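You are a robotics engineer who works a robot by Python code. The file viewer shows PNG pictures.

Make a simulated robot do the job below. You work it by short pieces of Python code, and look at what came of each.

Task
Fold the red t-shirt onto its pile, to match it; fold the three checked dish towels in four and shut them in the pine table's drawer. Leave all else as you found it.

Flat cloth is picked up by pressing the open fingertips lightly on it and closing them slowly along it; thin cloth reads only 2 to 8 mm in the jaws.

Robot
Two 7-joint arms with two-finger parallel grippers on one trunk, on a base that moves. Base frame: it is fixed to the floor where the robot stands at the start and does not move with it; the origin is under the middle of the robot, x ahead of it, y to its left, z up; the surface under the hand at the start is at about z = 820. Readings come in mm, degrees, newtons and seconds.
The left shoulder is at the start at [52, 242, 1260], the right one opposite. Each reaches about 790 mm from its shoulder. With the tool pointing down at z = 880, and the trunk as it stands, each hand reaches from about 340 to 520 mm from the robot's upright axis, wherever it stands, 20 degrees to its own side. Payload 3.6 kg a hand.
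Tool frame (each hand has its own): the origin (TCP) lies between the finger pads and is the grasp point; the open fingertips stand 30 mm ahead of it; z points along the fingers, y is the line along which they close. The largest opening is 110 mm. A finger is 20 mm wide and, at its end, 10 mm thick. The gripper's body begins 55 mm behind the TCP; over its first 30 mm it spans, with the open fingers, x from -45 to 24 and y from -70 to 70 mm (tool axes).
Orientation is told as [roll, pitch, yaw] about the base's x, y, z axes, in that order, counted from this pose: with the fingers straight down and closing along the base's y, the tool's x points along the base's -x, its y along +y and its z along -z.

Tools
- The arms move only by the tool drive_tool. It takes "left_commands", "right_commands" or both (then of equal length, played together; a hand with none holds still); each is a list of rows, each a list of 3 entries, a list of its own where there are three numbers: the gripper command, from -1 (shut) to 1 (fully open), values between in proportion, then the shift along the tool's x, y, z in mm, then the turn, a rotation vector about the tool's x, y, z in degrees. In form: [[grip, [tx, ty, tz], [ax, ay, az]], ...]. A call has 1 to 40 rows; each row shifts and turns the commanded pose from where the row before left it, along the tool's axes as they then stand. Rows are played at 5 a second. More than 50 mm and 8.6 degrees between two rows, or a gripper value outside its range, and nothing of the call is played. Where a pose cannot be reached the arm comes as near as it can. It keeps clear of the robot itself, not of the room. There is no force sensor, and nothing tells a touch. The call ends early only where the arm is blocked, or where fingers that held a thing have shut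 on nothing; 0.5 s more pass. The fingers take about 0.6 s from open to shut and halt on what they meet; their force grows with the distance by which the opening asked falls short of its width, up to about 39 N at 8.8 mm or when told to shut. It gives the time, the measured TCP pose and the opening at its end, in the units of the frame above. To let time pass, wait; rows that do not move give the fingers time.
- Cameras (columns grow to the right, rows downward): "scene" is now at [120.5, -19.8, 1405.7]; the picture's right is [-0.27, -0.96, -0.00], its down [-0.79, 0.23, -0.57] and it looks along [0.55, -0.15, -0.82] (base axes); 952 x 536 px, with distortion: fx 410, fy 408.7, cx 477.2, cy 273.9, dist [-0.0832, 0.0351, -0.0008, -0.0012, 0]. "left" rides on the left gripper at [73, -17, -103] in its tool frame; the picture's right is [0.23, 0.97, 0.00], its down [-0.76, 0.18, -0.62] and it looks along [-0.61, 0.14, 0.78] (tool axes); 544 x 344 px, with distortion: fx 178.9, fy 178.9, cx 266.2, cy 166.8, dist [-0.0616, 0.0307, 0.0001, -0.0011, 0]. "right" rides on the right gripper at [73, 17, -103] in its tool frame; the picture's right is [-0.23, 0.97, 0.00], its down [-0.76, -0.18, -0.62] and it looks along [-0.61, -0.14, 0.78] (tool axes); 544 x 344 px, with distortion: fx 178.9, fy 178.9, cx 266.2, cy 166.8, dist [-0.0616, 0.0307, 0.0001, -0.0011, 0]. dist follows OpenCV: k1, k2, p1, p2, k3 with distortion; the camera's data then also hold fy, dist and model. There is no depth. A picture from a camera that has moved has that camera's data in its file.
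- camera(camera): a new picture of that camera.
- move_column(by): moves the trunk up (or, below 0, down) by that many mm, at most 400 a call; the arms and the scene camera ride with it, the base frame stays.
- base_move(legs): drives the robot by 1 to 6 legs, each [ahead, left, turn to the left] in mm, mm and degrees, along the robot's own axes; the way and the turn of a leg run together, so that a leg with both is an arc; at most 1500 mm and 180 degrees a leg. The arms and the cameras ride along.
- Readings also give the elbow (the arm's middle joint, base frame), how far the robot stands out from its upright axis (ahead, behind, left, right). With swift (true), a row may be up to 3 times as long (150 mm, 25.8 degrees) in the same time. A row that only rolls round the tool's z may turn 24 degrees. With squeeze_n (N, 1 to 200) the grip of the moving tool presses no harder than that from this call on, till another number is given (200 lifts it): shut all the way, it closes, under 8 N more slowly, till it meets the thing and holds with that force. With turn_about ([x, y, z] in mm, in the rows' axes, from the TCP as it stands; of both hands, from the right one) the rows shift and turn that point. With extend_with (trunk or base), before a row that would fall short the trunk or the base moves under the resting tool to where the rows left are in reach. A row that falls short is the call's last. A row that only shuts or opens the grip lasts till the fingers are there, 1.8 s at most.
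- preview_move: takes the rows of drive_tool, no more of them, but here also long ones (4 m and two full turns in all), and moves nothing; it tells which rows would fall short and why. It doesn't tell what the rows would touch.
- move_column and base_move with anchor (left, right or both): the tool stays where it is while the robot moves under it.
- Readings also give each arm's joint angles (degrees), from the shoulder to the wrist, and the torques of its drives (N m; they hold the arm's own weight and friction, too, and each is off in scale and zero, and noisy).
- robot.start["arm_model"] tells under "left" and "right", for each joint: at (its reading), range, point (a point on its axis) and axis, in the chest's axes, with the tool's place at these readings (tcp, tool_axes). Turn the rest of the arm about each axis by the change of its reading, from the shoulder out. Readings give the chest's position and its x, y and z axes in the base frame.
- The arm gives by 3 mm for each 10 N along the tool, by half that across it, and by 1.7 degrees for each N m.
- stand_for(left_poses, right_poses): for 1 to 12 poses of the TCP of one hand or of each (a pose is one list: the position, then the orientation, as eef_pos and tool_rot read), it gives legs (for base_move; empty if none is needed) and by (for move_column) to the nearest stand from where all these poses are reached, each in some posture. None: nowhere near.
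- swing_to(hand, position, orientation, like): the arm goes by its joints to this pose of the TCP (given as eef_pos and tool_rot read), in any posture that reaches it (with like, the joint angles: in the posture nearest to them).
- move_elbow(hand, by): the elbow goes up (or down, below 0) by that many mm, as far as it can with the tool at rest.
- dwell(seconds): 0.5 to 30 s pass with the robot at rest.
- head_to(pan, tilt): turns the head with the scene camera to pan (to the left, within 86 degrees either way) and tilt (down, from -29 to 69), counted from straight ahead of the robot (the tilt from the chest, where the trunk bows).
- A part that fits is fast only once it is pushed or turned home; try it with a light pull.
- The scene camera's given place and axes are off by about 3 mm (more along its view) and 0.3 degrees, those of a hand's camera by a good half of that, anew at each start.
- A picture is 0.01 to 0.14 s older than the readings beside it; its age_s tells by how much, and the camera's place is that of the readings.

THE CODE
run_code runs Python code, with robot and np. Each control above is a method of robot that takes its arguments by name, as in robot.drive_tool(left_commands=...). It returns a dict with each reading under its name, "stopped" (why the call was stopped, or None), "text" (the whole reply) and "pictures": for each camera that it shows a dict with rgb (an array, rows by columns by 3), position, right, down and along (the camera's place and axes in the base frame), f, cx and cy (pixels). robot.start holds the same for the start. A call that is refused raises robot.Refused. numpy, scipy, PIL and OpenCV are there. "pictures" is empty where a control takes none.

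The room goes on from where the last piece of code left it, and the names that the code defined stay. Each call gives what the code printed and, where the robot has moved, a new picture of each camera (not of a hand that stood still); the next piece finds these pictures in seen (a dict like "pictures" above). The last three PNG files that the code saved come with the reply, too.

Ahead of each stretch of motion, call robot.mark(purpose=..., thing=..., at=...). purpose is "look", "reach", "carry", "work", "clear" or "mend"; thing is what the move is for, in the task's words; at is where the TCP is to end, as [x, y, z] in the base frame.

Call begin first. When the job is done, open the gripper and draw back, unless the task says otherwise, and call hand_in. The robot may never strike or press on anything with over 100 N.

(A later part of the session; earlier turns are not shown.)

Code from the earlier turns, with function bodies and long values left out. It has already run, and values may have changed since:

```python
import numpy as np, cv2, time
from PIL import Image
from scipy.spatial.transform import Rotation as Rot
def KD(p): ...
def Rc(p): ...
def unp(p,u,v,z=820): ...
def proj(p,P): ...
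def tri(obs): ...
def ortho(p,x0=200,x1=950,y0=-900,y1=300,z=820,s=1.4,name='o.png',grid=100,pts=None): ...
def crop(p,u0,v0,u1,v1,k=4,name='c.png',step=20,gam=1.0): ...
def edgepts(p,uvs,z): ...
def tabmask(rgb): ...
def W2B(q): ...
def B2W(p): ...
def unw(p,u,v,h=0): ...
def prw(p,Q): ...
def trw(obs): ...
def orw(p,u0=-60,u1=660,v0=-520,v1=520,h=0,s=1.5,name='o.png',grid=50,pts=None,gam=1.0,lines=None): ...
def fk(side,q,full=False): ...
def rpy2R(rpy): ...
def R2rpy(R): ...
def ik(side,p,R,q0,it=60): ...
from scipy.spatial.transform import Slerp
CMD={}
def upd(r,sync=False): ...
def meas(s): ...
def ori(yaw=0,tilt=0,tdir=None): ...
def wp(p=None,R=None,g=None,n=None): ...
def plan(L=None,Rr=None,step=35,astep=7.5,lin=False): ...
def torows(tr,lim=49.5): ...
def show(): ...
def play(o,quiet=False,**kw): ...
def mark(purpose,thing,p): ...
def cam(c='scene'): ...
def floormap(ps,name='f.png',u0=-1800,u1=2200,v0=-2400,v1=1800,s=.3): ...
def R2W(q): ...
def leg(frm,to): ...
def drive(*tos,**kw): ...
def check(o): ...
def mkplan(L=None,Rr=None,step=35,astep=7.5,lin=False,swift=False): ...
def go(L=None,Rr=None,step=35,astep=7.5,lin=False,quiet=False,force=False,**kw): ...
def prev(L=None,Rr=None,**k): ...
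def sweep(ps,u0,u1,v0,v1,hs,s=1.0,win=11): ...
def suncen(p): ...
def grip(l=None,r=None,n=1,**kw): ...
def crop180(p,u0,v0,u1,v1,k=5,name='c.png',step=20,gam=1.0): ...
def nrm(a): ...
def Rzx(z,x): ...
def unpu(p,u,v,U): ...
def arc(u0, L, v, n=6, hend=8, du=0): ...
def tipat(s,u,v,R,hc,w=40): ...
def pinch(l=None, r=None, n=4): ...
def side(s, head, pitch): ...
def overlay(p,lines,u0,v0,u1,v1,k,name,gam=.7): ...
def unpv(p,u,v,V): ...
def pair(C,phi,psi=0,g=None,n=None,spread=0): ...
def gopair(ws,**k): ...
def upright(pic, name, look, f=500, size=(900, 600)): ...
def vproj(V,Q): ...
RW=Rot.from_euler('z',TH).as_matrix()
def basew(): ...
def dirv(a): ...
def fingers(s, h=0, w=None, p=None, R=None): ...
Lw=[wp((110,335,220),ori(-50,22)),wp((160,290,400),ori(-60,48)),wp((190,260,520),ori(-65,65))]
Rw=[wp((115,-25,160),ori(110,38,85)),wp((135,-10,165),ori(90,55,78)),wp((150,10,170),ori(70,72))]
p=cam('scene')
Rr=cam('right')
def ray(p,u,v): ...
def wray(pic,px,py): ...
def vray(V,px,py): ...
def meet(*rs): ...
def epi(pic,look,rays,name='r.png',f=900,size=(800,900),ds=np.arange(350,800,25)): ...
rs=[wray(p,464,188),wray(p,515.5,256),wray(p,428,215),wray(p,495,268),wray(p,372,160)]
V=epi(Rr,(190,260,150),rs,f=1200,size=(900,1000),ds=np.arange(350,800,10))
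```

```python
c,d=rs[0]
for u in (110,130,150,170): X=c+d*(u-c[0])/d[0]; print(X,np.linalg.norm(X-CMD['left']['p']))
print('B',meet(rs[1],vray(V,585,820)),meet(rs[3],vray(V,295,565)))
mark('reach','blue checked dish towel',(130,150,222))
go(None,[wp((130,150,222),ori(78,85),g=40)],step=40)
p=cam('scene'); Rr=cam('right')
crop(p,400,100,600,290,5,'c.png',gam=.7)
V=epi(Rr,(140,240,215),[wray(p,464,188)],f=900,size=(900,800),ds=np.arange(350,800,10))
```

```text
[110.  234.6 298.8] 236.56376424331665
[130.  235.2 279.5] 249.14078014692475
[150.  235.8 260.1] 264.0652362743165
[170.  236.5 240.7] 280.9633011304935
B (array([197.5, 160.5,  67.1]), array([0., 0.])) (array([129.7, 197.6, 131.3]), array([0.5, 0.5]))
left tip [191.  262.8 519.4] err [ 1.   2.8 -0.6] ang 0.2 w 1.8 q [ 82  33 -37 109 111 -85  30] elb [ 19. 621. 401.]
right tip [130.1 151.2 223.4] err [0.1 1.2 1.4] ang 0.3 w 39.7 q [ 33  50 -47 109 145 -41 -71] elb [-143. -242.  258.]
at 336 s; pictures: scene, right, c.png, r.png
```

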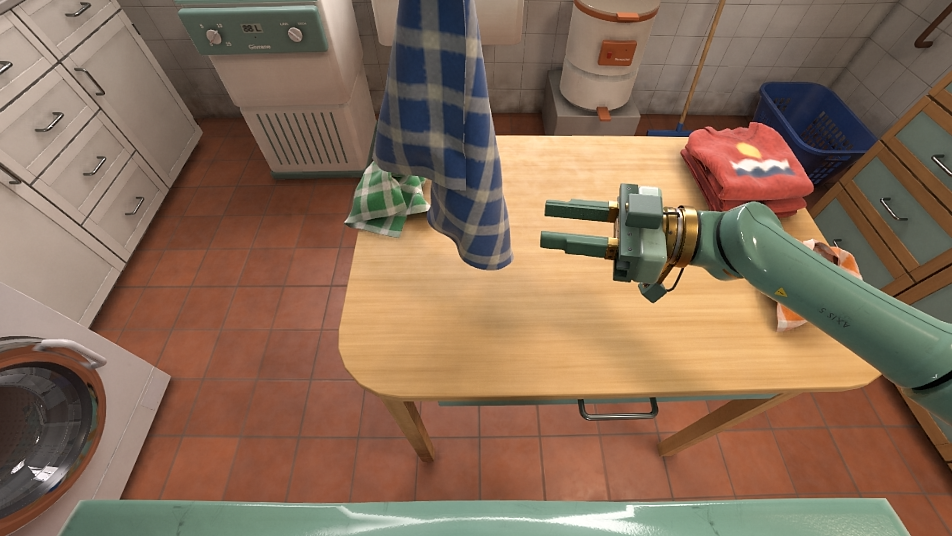

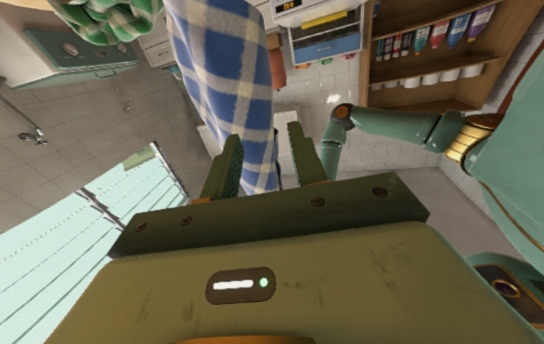

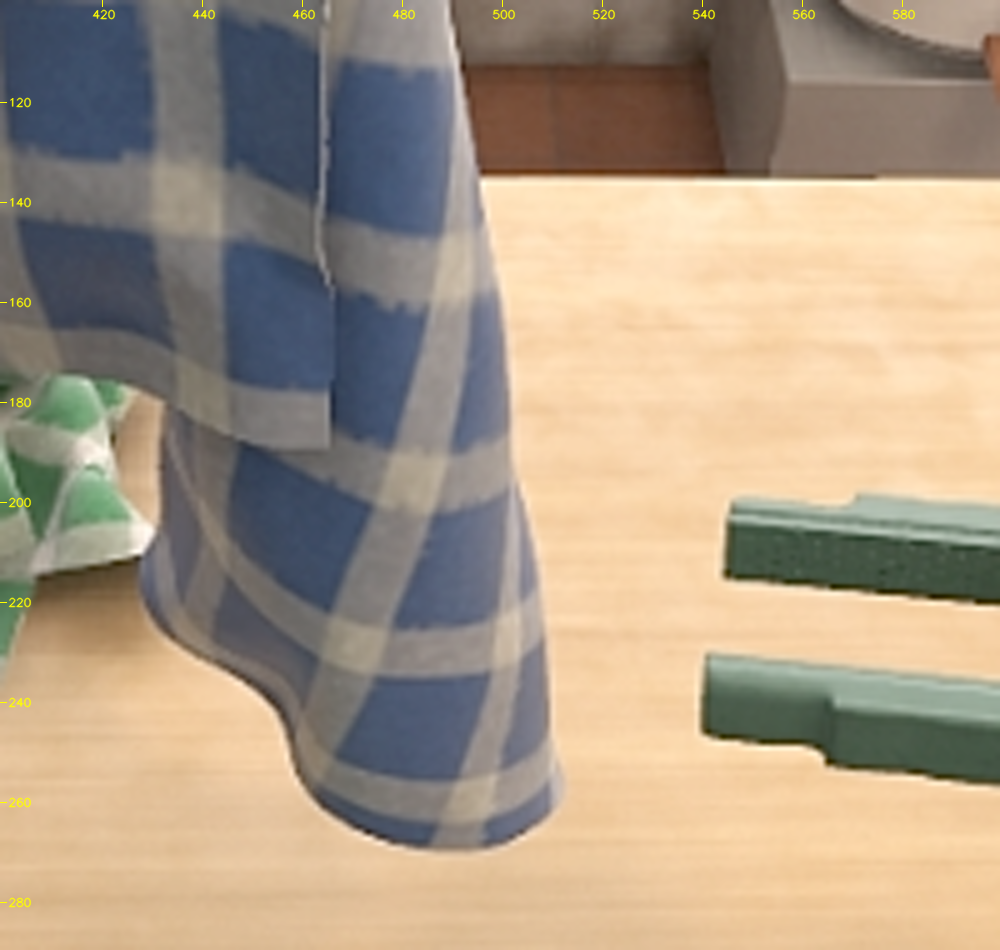

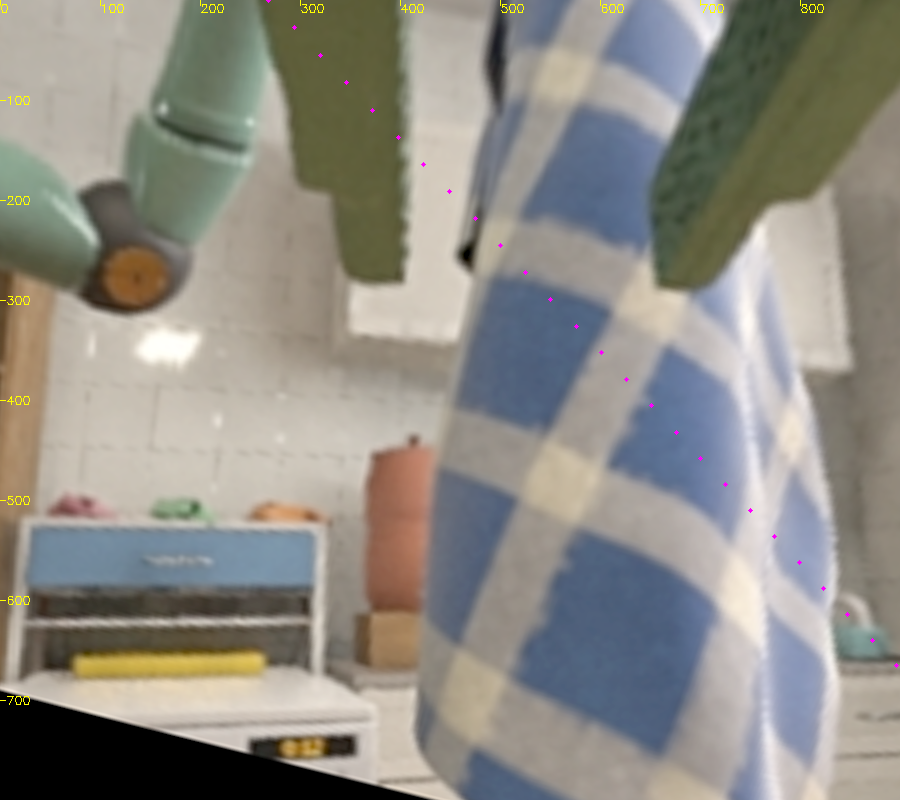

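```python
pts=[(482,196),(471,229.5),(501,228),(494,259),(489.5,151)]
V=epi(Rr,(140,240,200),[wray(p,*q) for q in pts],f=800,size=(900,900),ds=np.arange(450,700,10))
crop(p,360,0,520,200,6,'c.png',gam=.6)
crop180(Rr,230,90,310,195,10,'d.png',gam=.6)
```

```text
at 336 s; pictures: r.png, c.png, d.png
```

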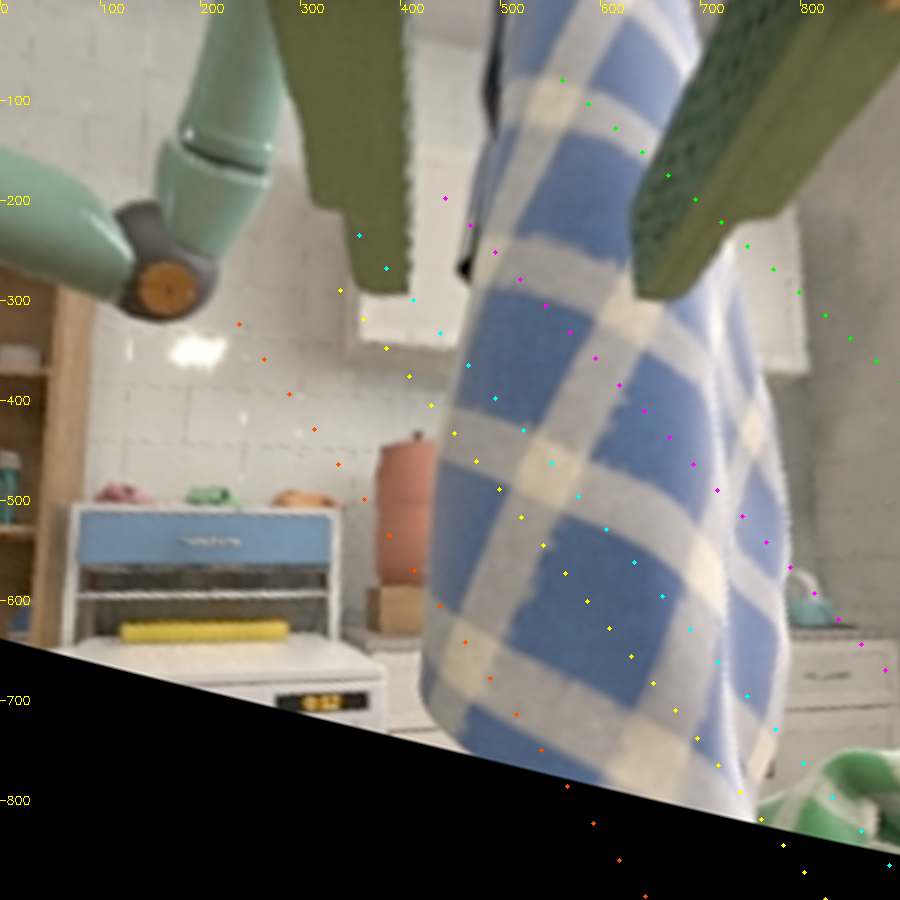

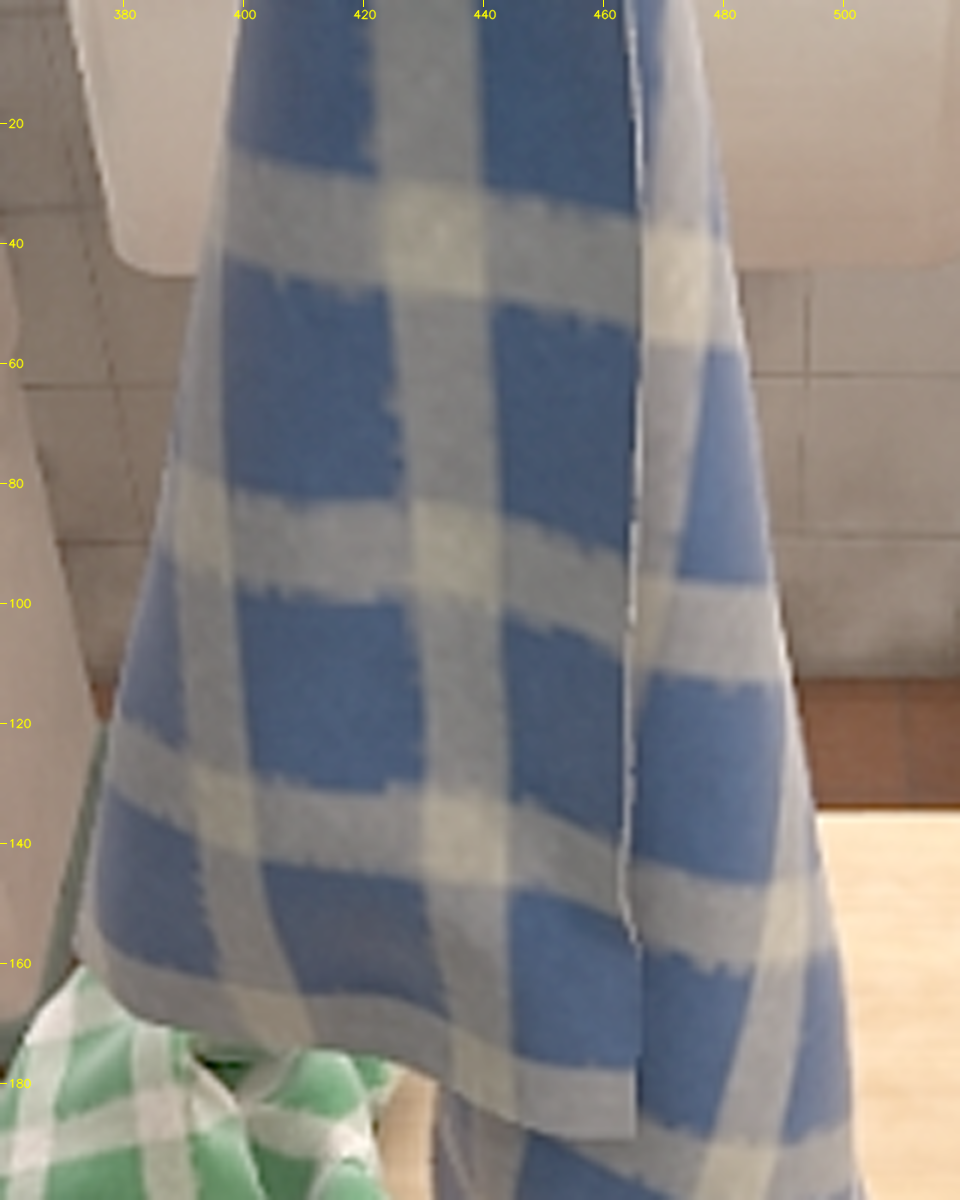

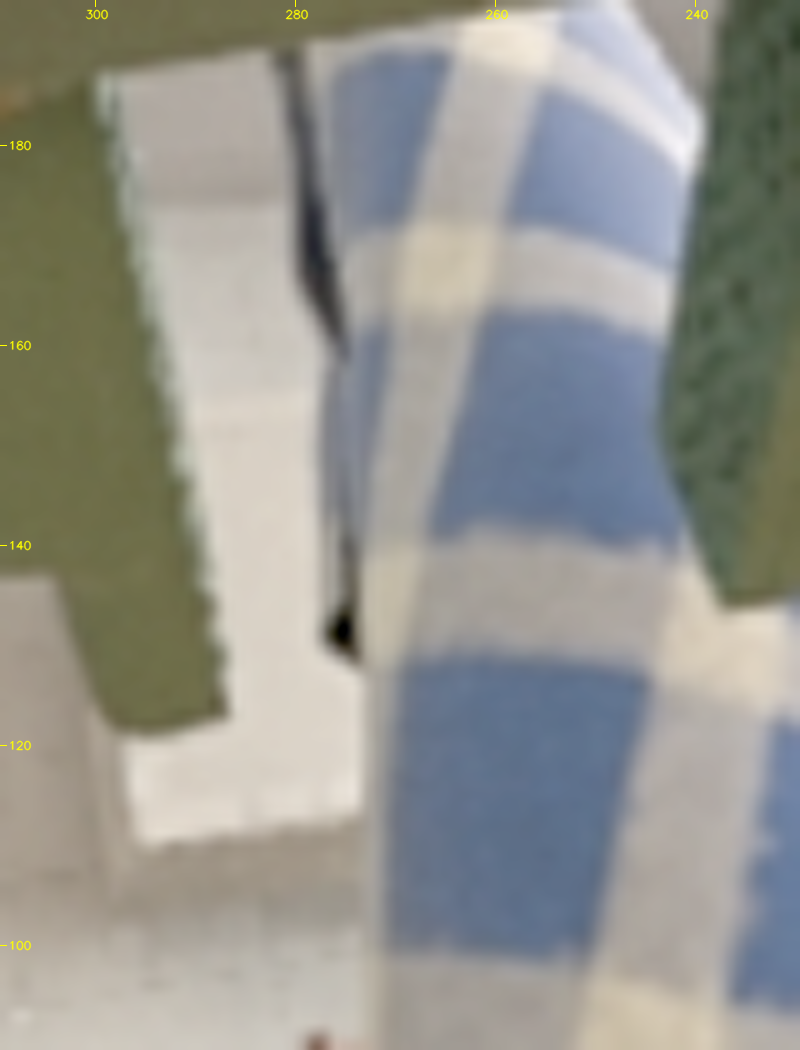

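```python
m=[((501,228),(548,473)),((494,259),(465,660)),((471,229.5),(445,435)),((482,196),(487,250)),((489.5,151),(553,100))]
X=[meet(wray(p,*a),vray(V,*b)) for a,b in m]
for x in X: print(x)
X=[x[0] for x in X]; print([np.linalg.norm(X[i]-X[j]) for i,j in((0,1),(0,2),(2,3),(3,4))])
# flap edge: chain of stripe centres
from scipy.optimize import least_squares
for P in (46,48,50,52):
    ed=[(465.5,183.5),(464,146),(464.5,100),(466,44)]; rr=[wray(p,*q) for q in ed]
    def f(t):
        Q=[c+ti*d for (c,d),ti in zip(rr,t)]
        r=[np.linalg.norm(Q[i]-Q[i+1])-P for i in range(3)]
        r+=list(.3*(Q[0]-2*Q[1]+Q[2]))+list(.3*(Q[1]-2*Q[2]+Q[3]))
        r+=list(3*(nrm(Q[3]-Q[0])-nrm(meas('left')[0]-Q[0])))
        return r
    s=least_squares(f,[490,470,450,430]); print(P,[np.round(c+ti*d) for (c,d),ti in zip(rr,s.x)],round(s.cost,2))
```

```text
(array([151.7, 191.2, 187.8]), array([1., 1.]))
(array([133.9, 199.1, 145.2]), array([1.2, 1.2]))
(array([136.6, 228.9, 203. ]), array([1.1, 1.1]))
(array([144.7, 215.9, 252.3]), array([0.7, 0.7]))
(array([163.8, 209.3, 298.1]), array([2.6, 2.6]))
[np.float64(46.840260460420176), np.float64(43.36288735773946), np.float64(51.62460653603087), np.float64(50.060063923251256)]
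46 [array([125., 233., 291.]), array([126., 233., 337.]), array([130., 232., 383.]), array([133., 229., 429.])] 0.61
48 [array([137., 233., 280.]), array([138., 234., 328.]), array([141., 232., 376.]), array([144., 230., 424.])] 0.51
50 [array([149., 234., 269.]), array([150., 234., 319.]), array([152., 232., 369.]), array([155., 230., 419.])] 0.44
52 [array([161., 234., 257.]), array([162., 234., 309.]), array([164., 233., 361.]), array([165., 230., 413.])] 0.4
at 336 s; pictures: none, as the robot has not moved
```

```python
RR=ori(60,88)
mark('reach','blue checked dish towel',(148,230,279))
go(None,[wp((100,190,262),ori(66,87),g=44),wp((108,230,279),RR,g=44)],step=35,quiet=True)
go(None,[wp((148,230,279),RR)],step=14)
p=cam('scene'); Rr=cam('right')
crop(p,400,100,580,280,5,'c.png',gam=.7)
crop180(Rr,200,70,350,200,6,'d.png',gam=.6)
```

```text
left tip [191.1 262.9 519.4] err [ 1.1  2.9 -0.6] ang 0.2 w 1.8 q [ 82  33 -37 109 111 -85  30] elb [ 19. 621. 401.]
right tip [148.7 231.7 278.8] err [ 0.7  1.7 -0.2] ang 0.2 w 43.7 q [ 72  48 -95 123 127  22 -72] elb [ -48. -229.  347.]
at 339 s; pictures: scene, right, c.png, d.png
```

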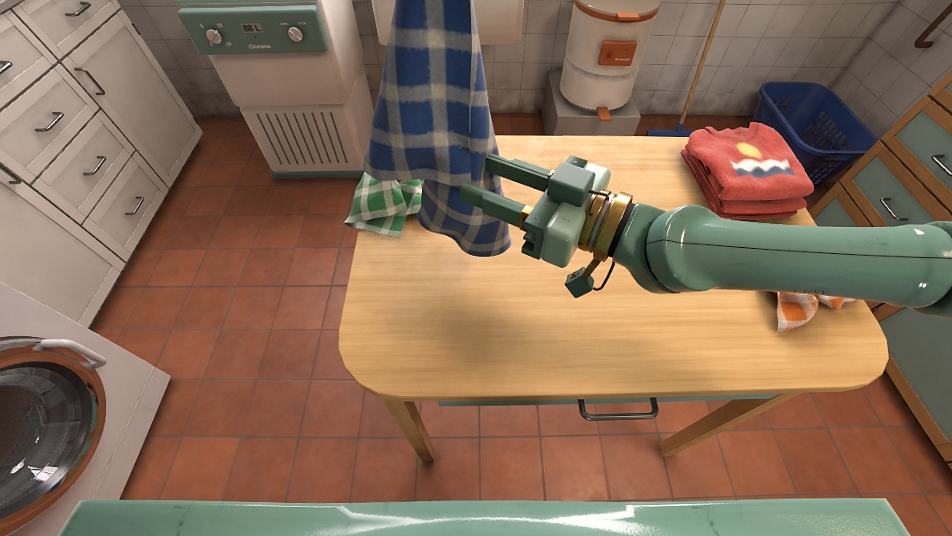

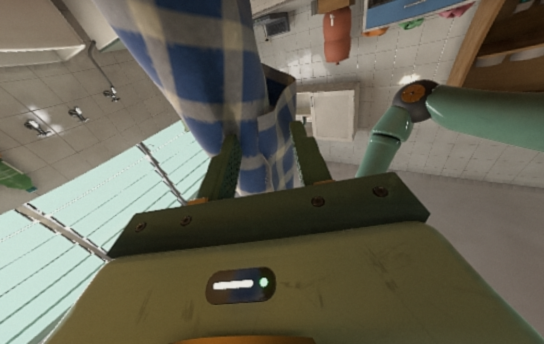

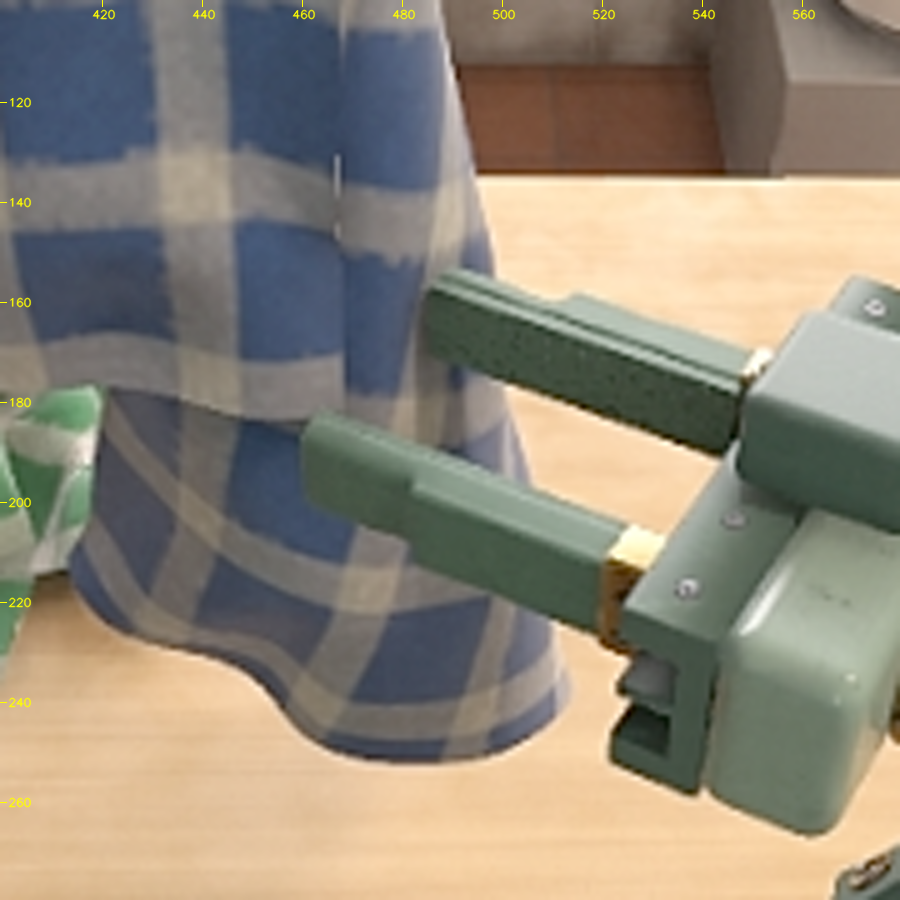

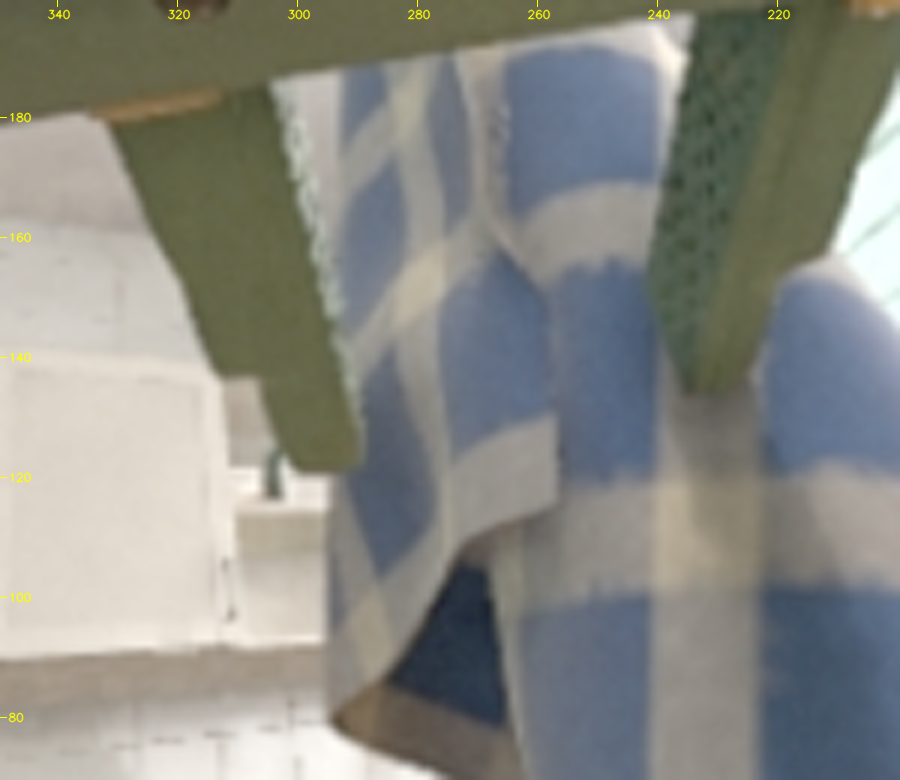

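```python
print('C',trw([(p,468,183.8),(Rr,257,115)]),'C up',trw([(p,468,171),(Rr,257.5,130.5)]))
print('edge stripe',trw([(p,467,141),(Rr,269,162)]))
print('flap cross',trw([(p,441.5,176),(Rr,275,113)]),trw([(p,438.5,137),(Rr,280,151)]))
print('body cross',trw([(p,485,183),(Rr,231,111)]))
for l in fingers('right'): print(np.round(l[0]))
```

```text
C (array([153.8, 232.9, 260.8]), array([2.2, 2.2])) C up (array([158.3, 233. , 275.5]), array([2.5, 2.5]))
edge stripe (array([159. , 235. , 313.7]), array([4.6, 4.6]))
flap cross (array([154.9, 261.7, 271.7]), array([2.2, 2.2])) (array([160.9, 262.9, 318.1]), array([3.6, 3.6]))
body cross (array([164. , 214.7, 250.7]), array([3.8, 3.8]))
[130. 243. 289.]
[130. 242. 269.]
[121. 247. 269.]
[121. 248. 289.]
[168. 221. 289.]
[167. 220. 269.]
[176. 215. 269.]
[176. 216. 289.]
at 339 s; pictures: none, as the robot has not moved
```

```python
mark('reach','blue checked dish towel',(163,262,277))
go(None,[wp((159,237,278),ori(62,88)),wp((163,262,277),ori(66,88))],step=12)
p=cam('scene'); Rr=cam('right')
crop(p,390,90,570,270,5,'c.png',gam=.7)
crop180(Rr,200,70,350,200,6,'d.png',gam=.6)
```

```text
left tip [190.9 262.8 519.6] err [ 0.9  2.8 -0.4] ang 0.2 w 1.8 q [ 82  33 -37 109 112 -85  30] elb [ 19. 621. 401.]
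right tip [163.  263.5 277.6] err [-0.   1.5  0.6] ang 0.4 w 43.7 q [ 69  42 -89 115 124  10 -63] elb [ -33. -203.  330.]
at 341 s; pictures: scene, right, c.png, d.png
```

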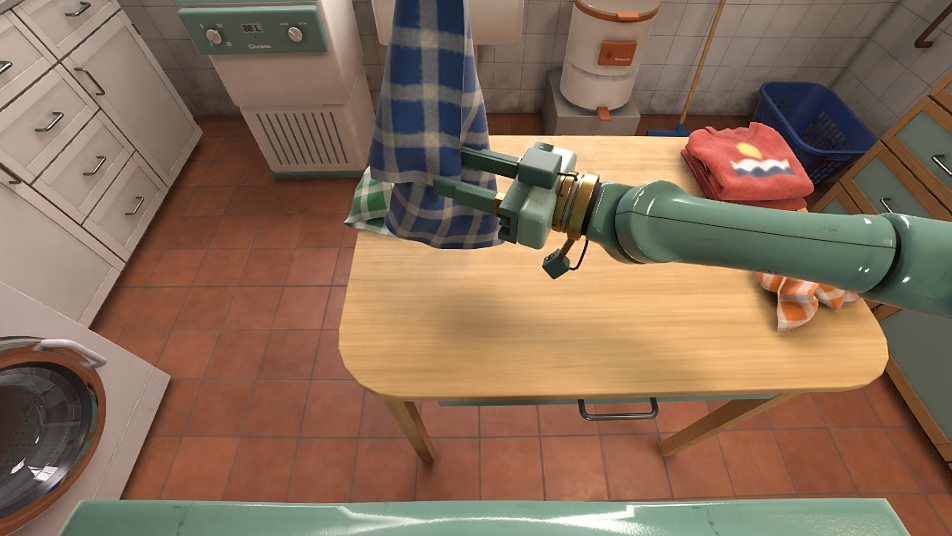

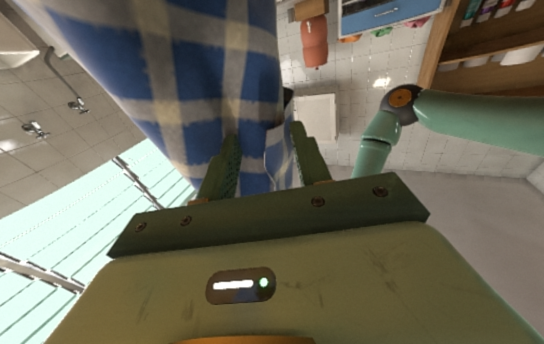

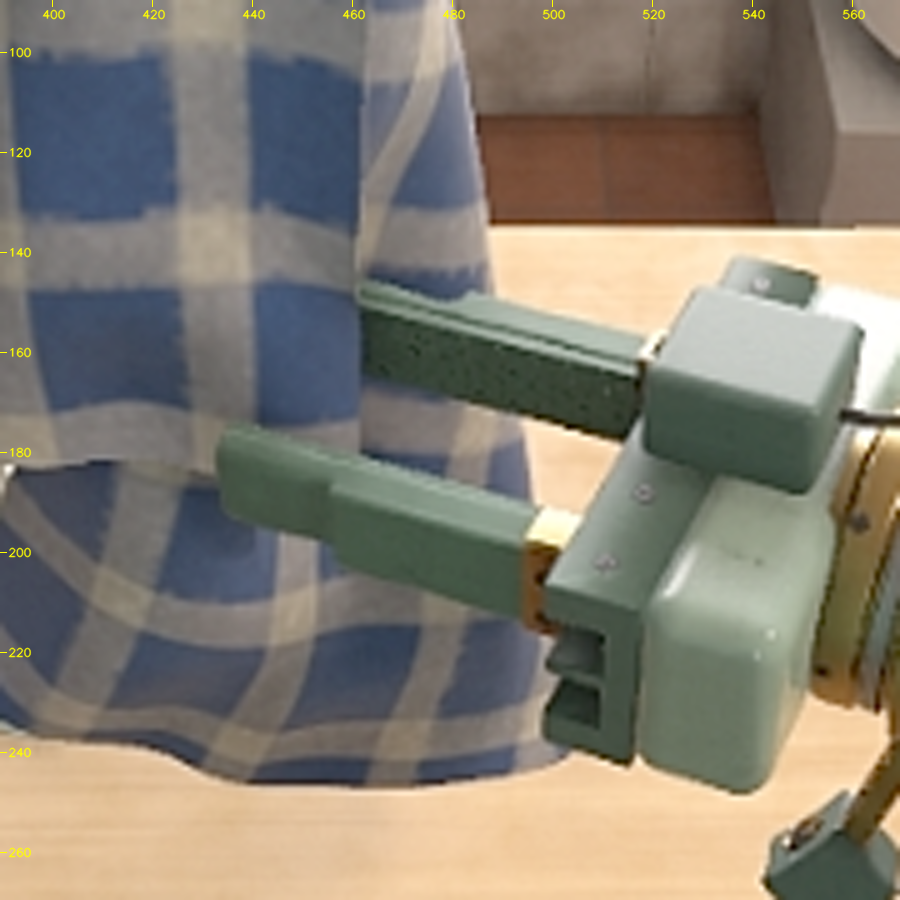

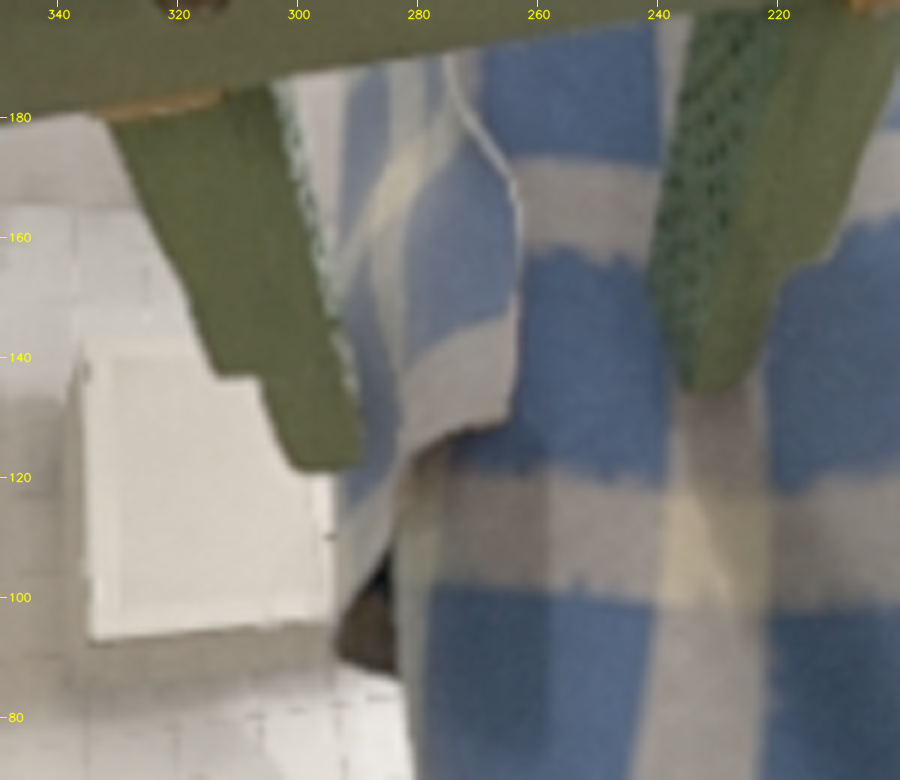

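```python
X,e=trw([(p,461.3,174),(Rr,263,146.5)]); pt,R=meas('right'); print(X,e,(X-pt)@R)
go(None,[wp(CMD['right']['p']+[0,9,-3],n=1),wp(CMD['right']['p']+[0,11,-3],g=0,n=4)],step=12)
p=cam('scene'); Rr=cam('right')
crop(p,390,90,570,270,5,'c.png',gam=.7)
crop180(Rr,200,70,350,200,6,'d.png',gam=.6)
```

```text
[155.1 240.5 273.6] [3. 3.] [  4.9  -2.2 -24. ]
left tip [190.9 262.9 519.5] err [ 0.9  2.9 -0.5] ang 0.2 w 1.8 q [ 82  33 -37 109 111 -85  30] elb [ 19. 621. 401.]
right tip [163.4 274.7 273.9] err [ 0.4  1.7 -0.1] ang 0.2 w 1.9 q [ 70  40 -90 114 124  12 -64] elb [ -27. -194.  329.]
at 344 s; pictures: scene, right, c.png, d.png
```

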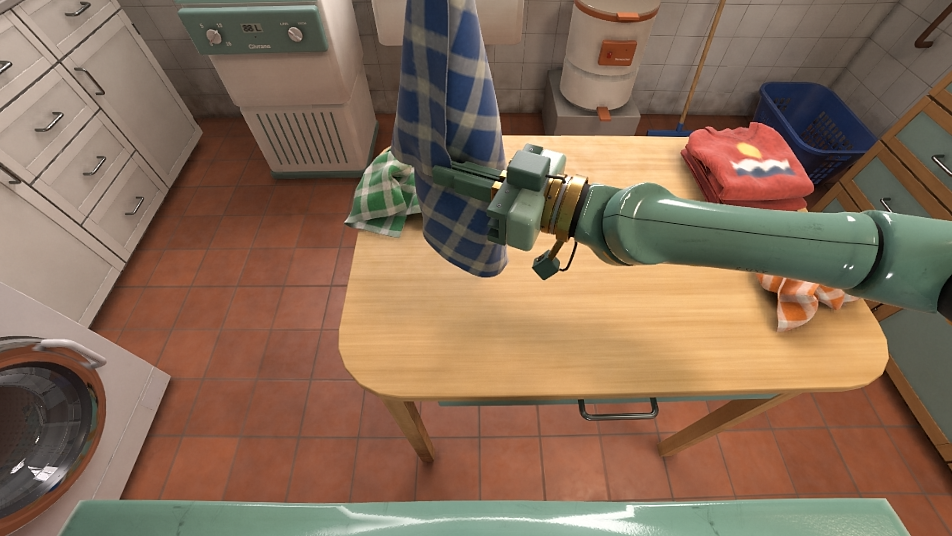

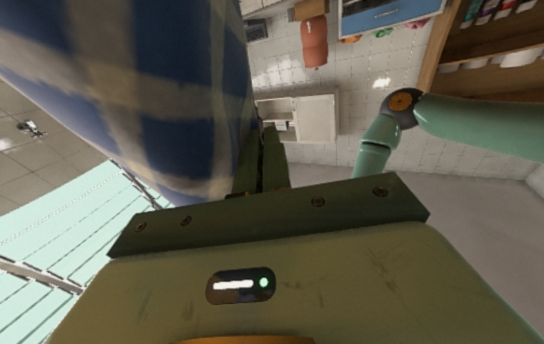

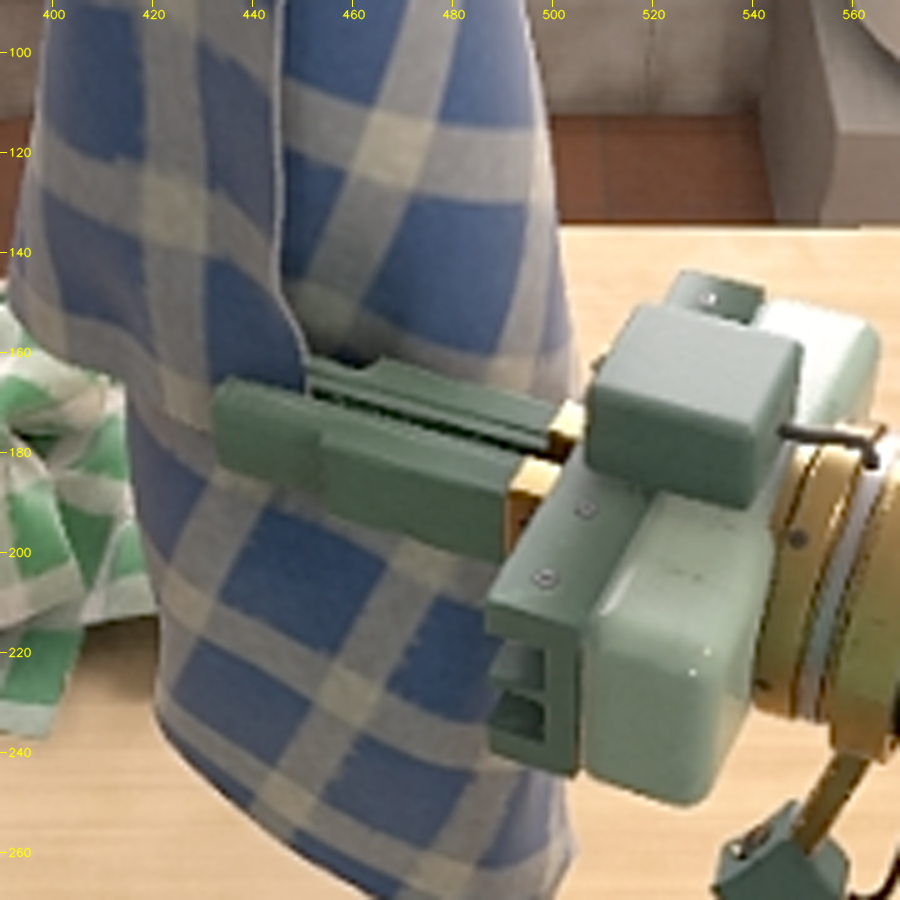

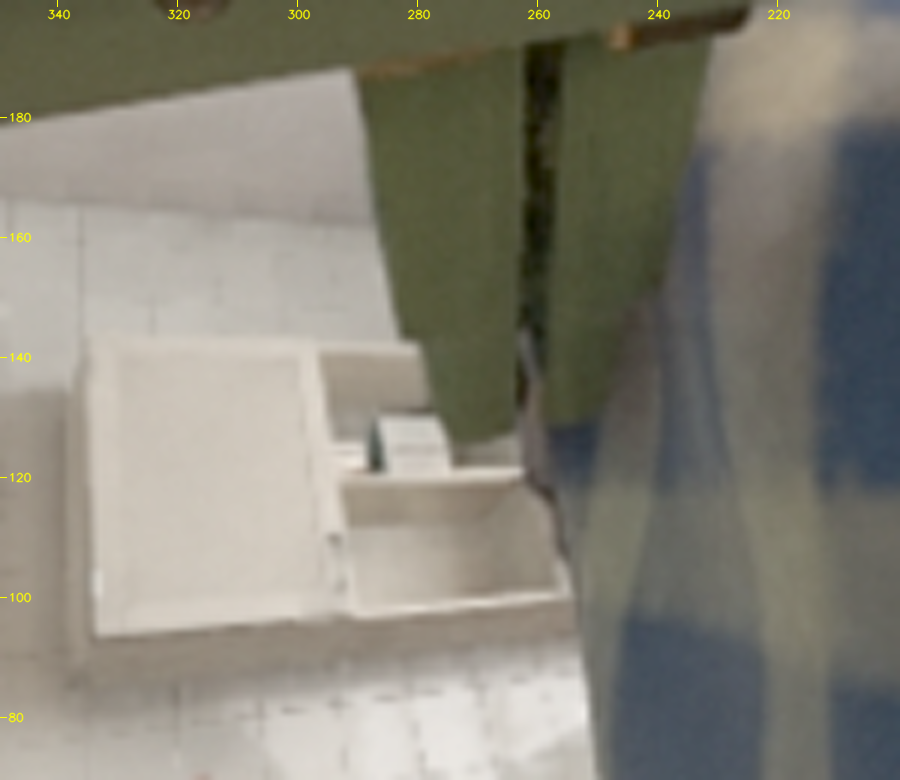

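```python
def spread(C0,C1,d,RLs,RRs,ths=(65,40,18,0),du=(40,40,20,0),sgn=1):
    Lw=[];Rw=[]
    for i,th in enumerate(ths):
        f=1-th/90; C=np.array(C0)*(1-f)+np.array(C1)*f; r=np.sqrt(d*d-du[i]**2)/2
        e=np.array([du[i]/2*sgn,r*np.cos(np.radians(th)),sgn*r*np.sin(np.radians(th))])
        Lw.append(wp(C+e,RLs[i])); Rw.append(wp(C-e,RRs[i]))
    return Lw,Rw
def slerps(Ra,Rb,fs): return list(Slerp([0,1],Rot.from_matrix([Ra,Rb]))(fs).as_matrix())
C0=(CMD['left']['p']+CMD['right']['p'])/2
for yl,tl,td in ((60,50,-15),(45,50,-15),(30,50,-15),(75,55,-10)):
    RL1=ori(yl,tl,td); RR1=ori(95,50,10); fs=[.28,.55,.8,1]
    Lw,Rw=spread(C0,(170,223,425),236,slerps(CMD['left']['R'],RL1,fs),slerps(CMD['right']['R'],RR1,fs))
    print(yl); prev(Lw,Rw)
```

```text
60
16 rows: left hand would fall short: row 16 (row 16: joint 7 at its end (1 is at the shoulder); short by 8.0 mm and 5.0 degrees; another posture of the arm reaches the last pose; with extend_with the robot looks for a place from which the rows are in reach)
right hand would fall short: row 9, 10, 11, 12, 13, 14, 15, 16 (row 9: joint 3, 5 at its end (1 is at the shoulder); short by 16.0 mm and 6.0 degrees; another posture of the arm reaches the last pose; with extend_with the robot looks for a place from which the rows are in reach)
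45
15 rows: right hand would fall short: row 8, 9, 10, 11, 12, 13, 14, 15 (row 8: joint 3, 5 at its end (1 is at the shoulder); short by 16.0 mm and 6.0 degrees; another posture of the arm reaches the last pose; with extend_with the robot looks for a place from which the rows are in reach)
30
14 rows: right hand would fall short: row 8, 9, 10, 11, 12, 13, 14 (row 8: joint 3, 5 at its end (1 is at the shoulder); short by 17.0 mm and 6.0 degrees; another posture of the arm reaches the last pose; with extend_with the robot looks for a place from which the rows are in reach)
75
19 rows: left hand would fall short: row 17, 18, 19 (row 17: joint 7 at its end (1 is at the shoulder); short by 8.0 mm and 6.0 degrees; another posture of the arm reaches the last pose; with extend_with the robot looks for a place from which the rows are in reach)
right hand would fall short: row 9, 10, 11, 12, 13, 14, 15, 16, 17, 18, 19 (row 9: joint 3, 5 at its end (1 is at the shoulder); short by 4.0 mm and 2.0 degrees; another posture of the arm reaches the last pose; with extend_with the robot looks for a place from which the rows are in reach)
at 347 s; pictures: scene
```

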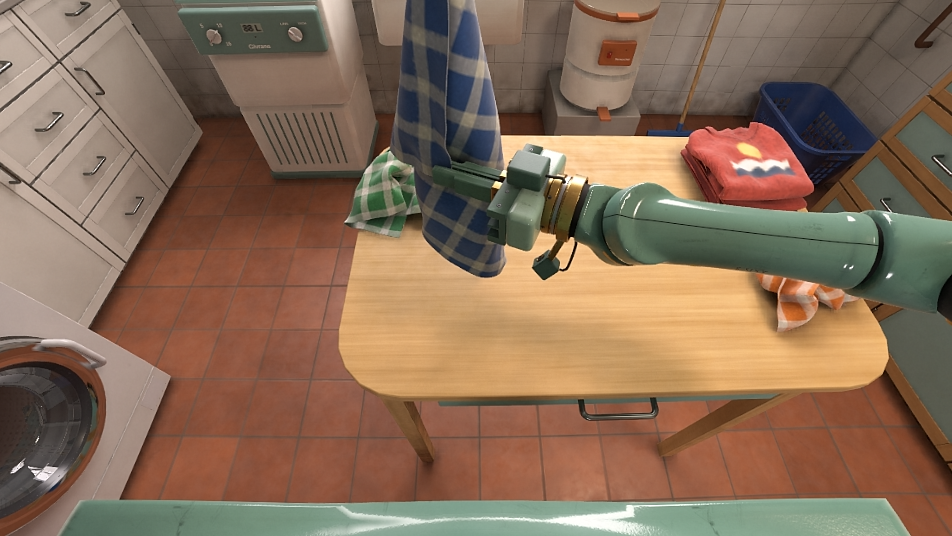

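```python
RL1=ori(45,45,-15); fs=[.28,.55,.8,1]
for RRs in ([ori(78,65,78),ori(88,45,72),ori(93,38,50),ori(95,36,35)],[ori(80,60,80),ori(90,35,80),ori(95,25,50),ori(95,25,25)]):
    Lw,Rw=spread(C0,(165,223,420),236,slerps(CMD['left']['R'],RL1,fs),RRs)
    prev(Lw,Rw)
```

```text
15 rows: every row is in reach
16 rows: every row is in reach
at 347 s; pictures: scene
```

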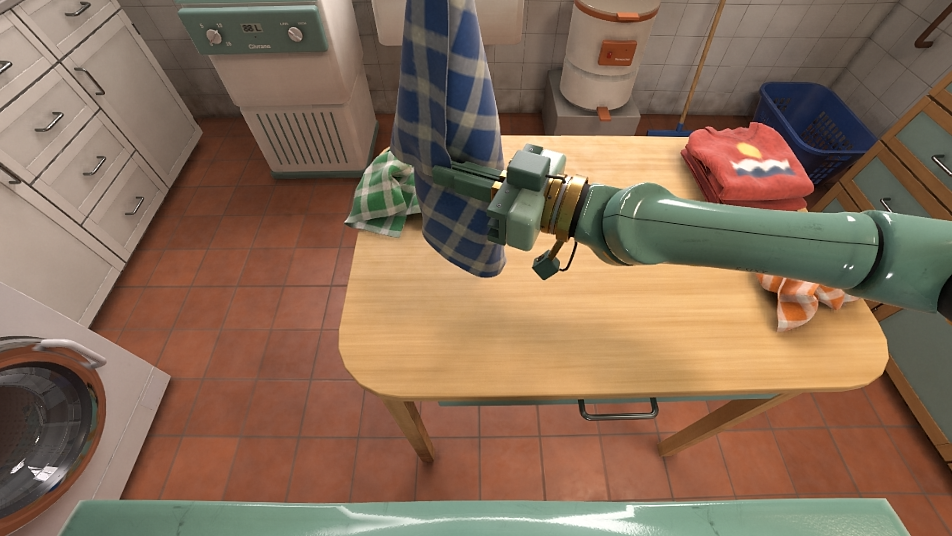

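```python
RL1=ori(42,32,-20); RRs=[ori(78,65,78),ori(88,45,72),ori(93,34,55),ori(95,30,35)]
Lw,Rw=spread(C0,(85,223,420),236,slerps(CMD['left']['R'],RL1,fs),RRs)
mark('work','blue checked dish towel',(85,223,420))
go(Lw,Rw,step=30)
p=cam('scene'); Rr=cam('right'); L=cam('left')
```

```text
left tip [ 85.5 342.3 419.2] err [ 0.5  1.3 -0.8] ang 0.2 w 1.8 q [ 118   44  -76  133  128 -110  169] elb [-30. 664. 541.]
right tip [ 86.8 106.7 419.4] err [ 1.8  1.7 -0.6] ang 0.3 w 1.9 q [ 150   46 -114  129  129  -70    3] elb [-117. -222.  628.]
at 352 s; pictures: scene, right, left
```

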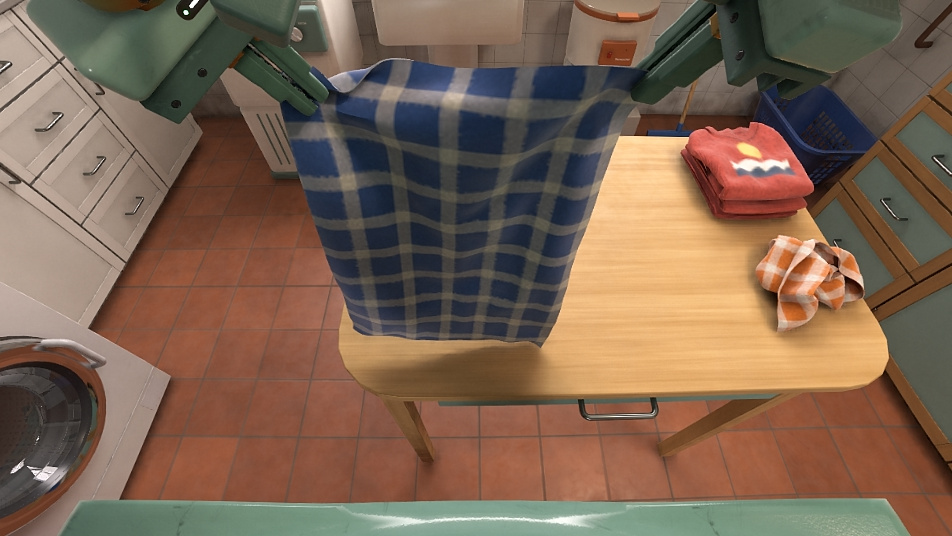

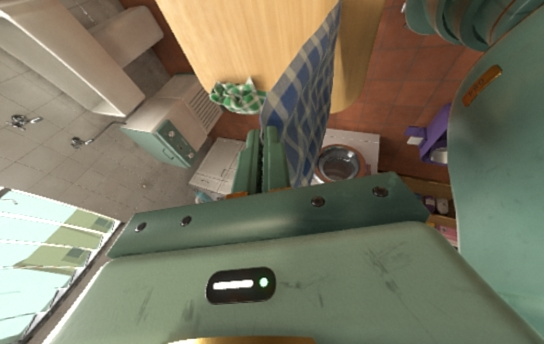

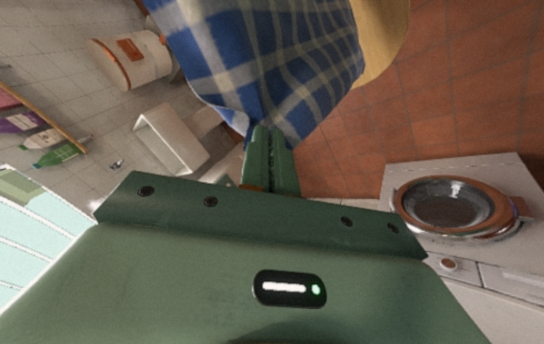

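```python
crop(p,260,30,420,160,6,'c.png',gam=.7); crop(p,330,290,570,370,4,'d.png',gam=.7); crop180(L,180,50,340,170,6,'e.png',gam=.7)
print(trw([(p,541.5,347),(Rr,340,2)]),trw([(p,354,329),(L,363,68)]))
print(trw([(p,354,329),(Rr,329,110)]))
```

```text
(array([ 78.6, 127.1,  -0.1]), array([7.5, 7.5])) (array([ 85.7, 399.4,  44.1]), array([3.6, 3.6]))
(array([ 88.8, 405.2,  20.8]), array([7.5, 7.5]))
at 352 s; pictures: c.png, d.png, e.png
```

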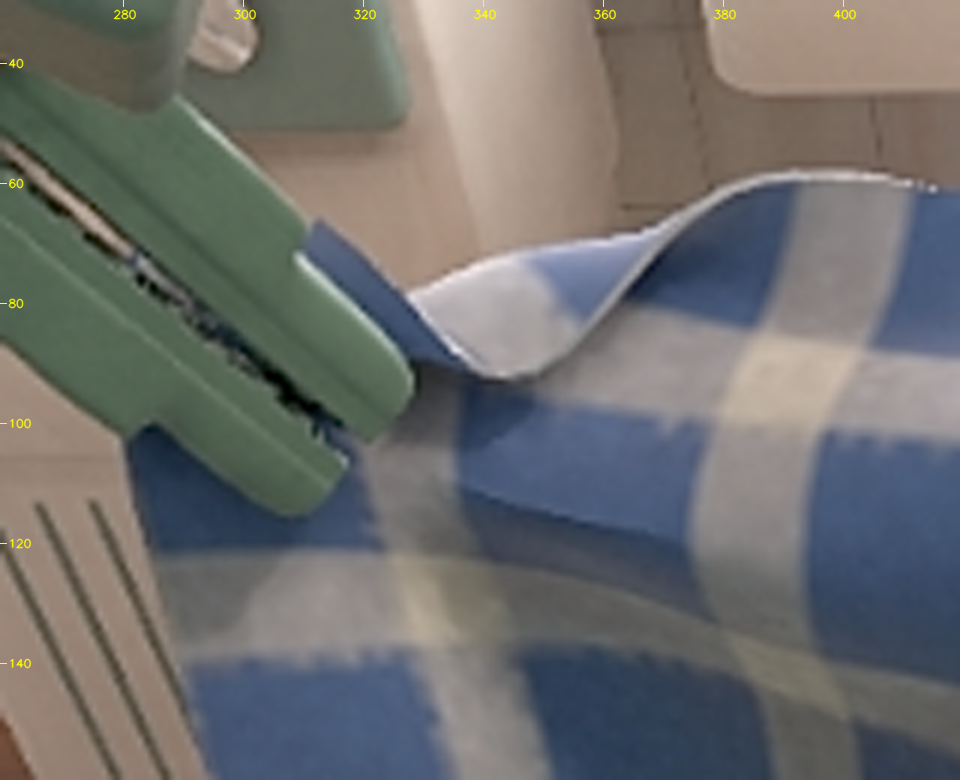

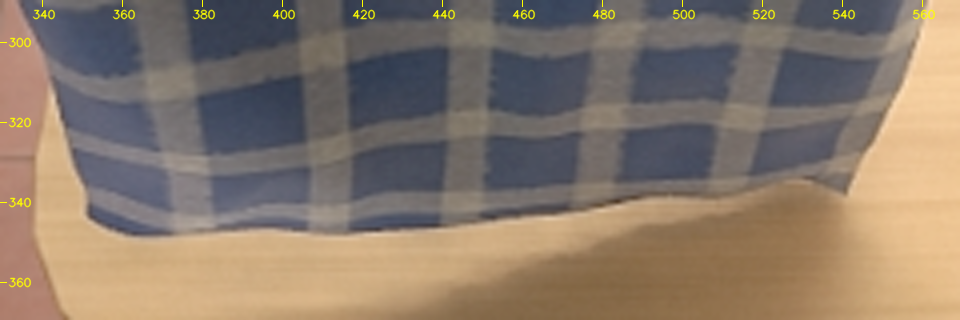

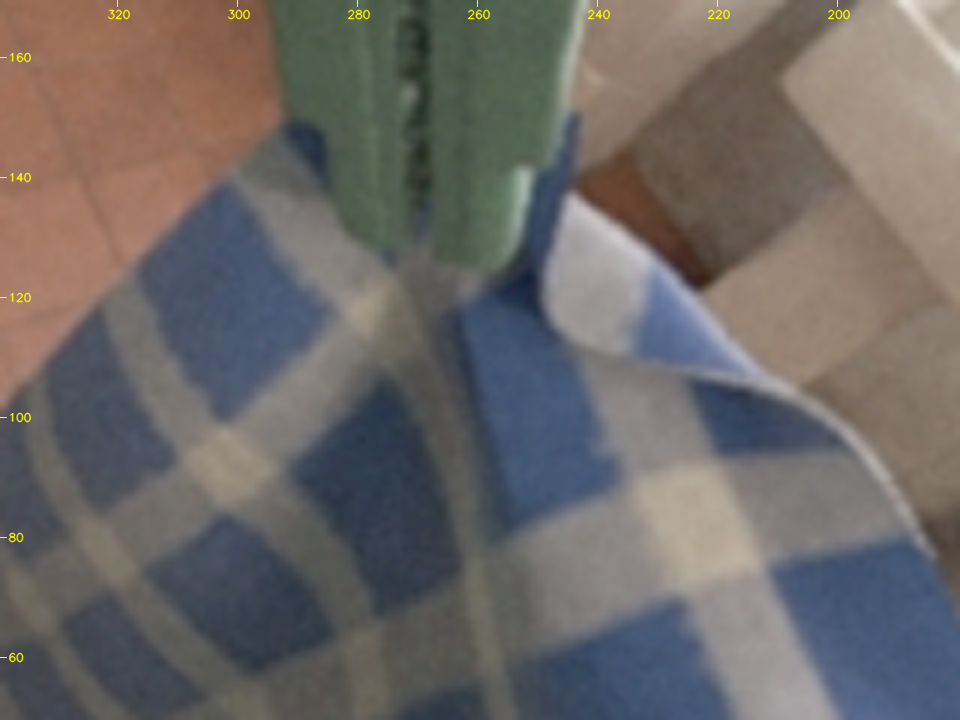

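```python
def two(u,h,vc,d,RL,RR,g=None,n=None): return wp((u,vc+d/2,h),RL,g,n),wp((u,vc-d/2,h),RR,g,n)
vc=198; d=238
ws=[two(175,425,210,d,ori(20,38,-15),ori(95,38,25)),two(258,408,vc,d,ori(0,45,-10),ori(92,45,15))]
mark('work','blue checked dish towel',(258,vc,408))
gopair(ws,step=28,quiet=True)
ws=[two(240,378,vc,d,ori(0,42,-10),ori(92,42,15)),two(180,335,vc,d,ori(0,34,-10),ori(92,32,15)),two(95,250,vc,d,ori(0,20,-10),ori(92,16,15)),two(15,165,vc,d,ori(0,5,-10),ori(92,3,15))]
mark('work','blue checked dish towel',(15,vc,165))
gopair(ws,step=22)
p=cam('scene'); Rr=cam('right'); L=cam('left')
orw(p,-50,350,-20,460,h=1,s=2.2,name='o.png')
```

```text
left tip [ 14.8 316.8 165.6] err [-0.2 -0.2  0.6] ang 0.2 w 1.8 q [  83   33  -91  133  109 -112  137] elb [ 21. 609. 383.]
right tip [ 15.3  79.8 164.5] err [ 0.3  0.8 -0.5] ang 0.4 w 1.9 q [ 120   32 -130  135  103  -67   24] elb [  -3. -166.  540.]
at 358 s; pictures: scene, right, left, o.png
```

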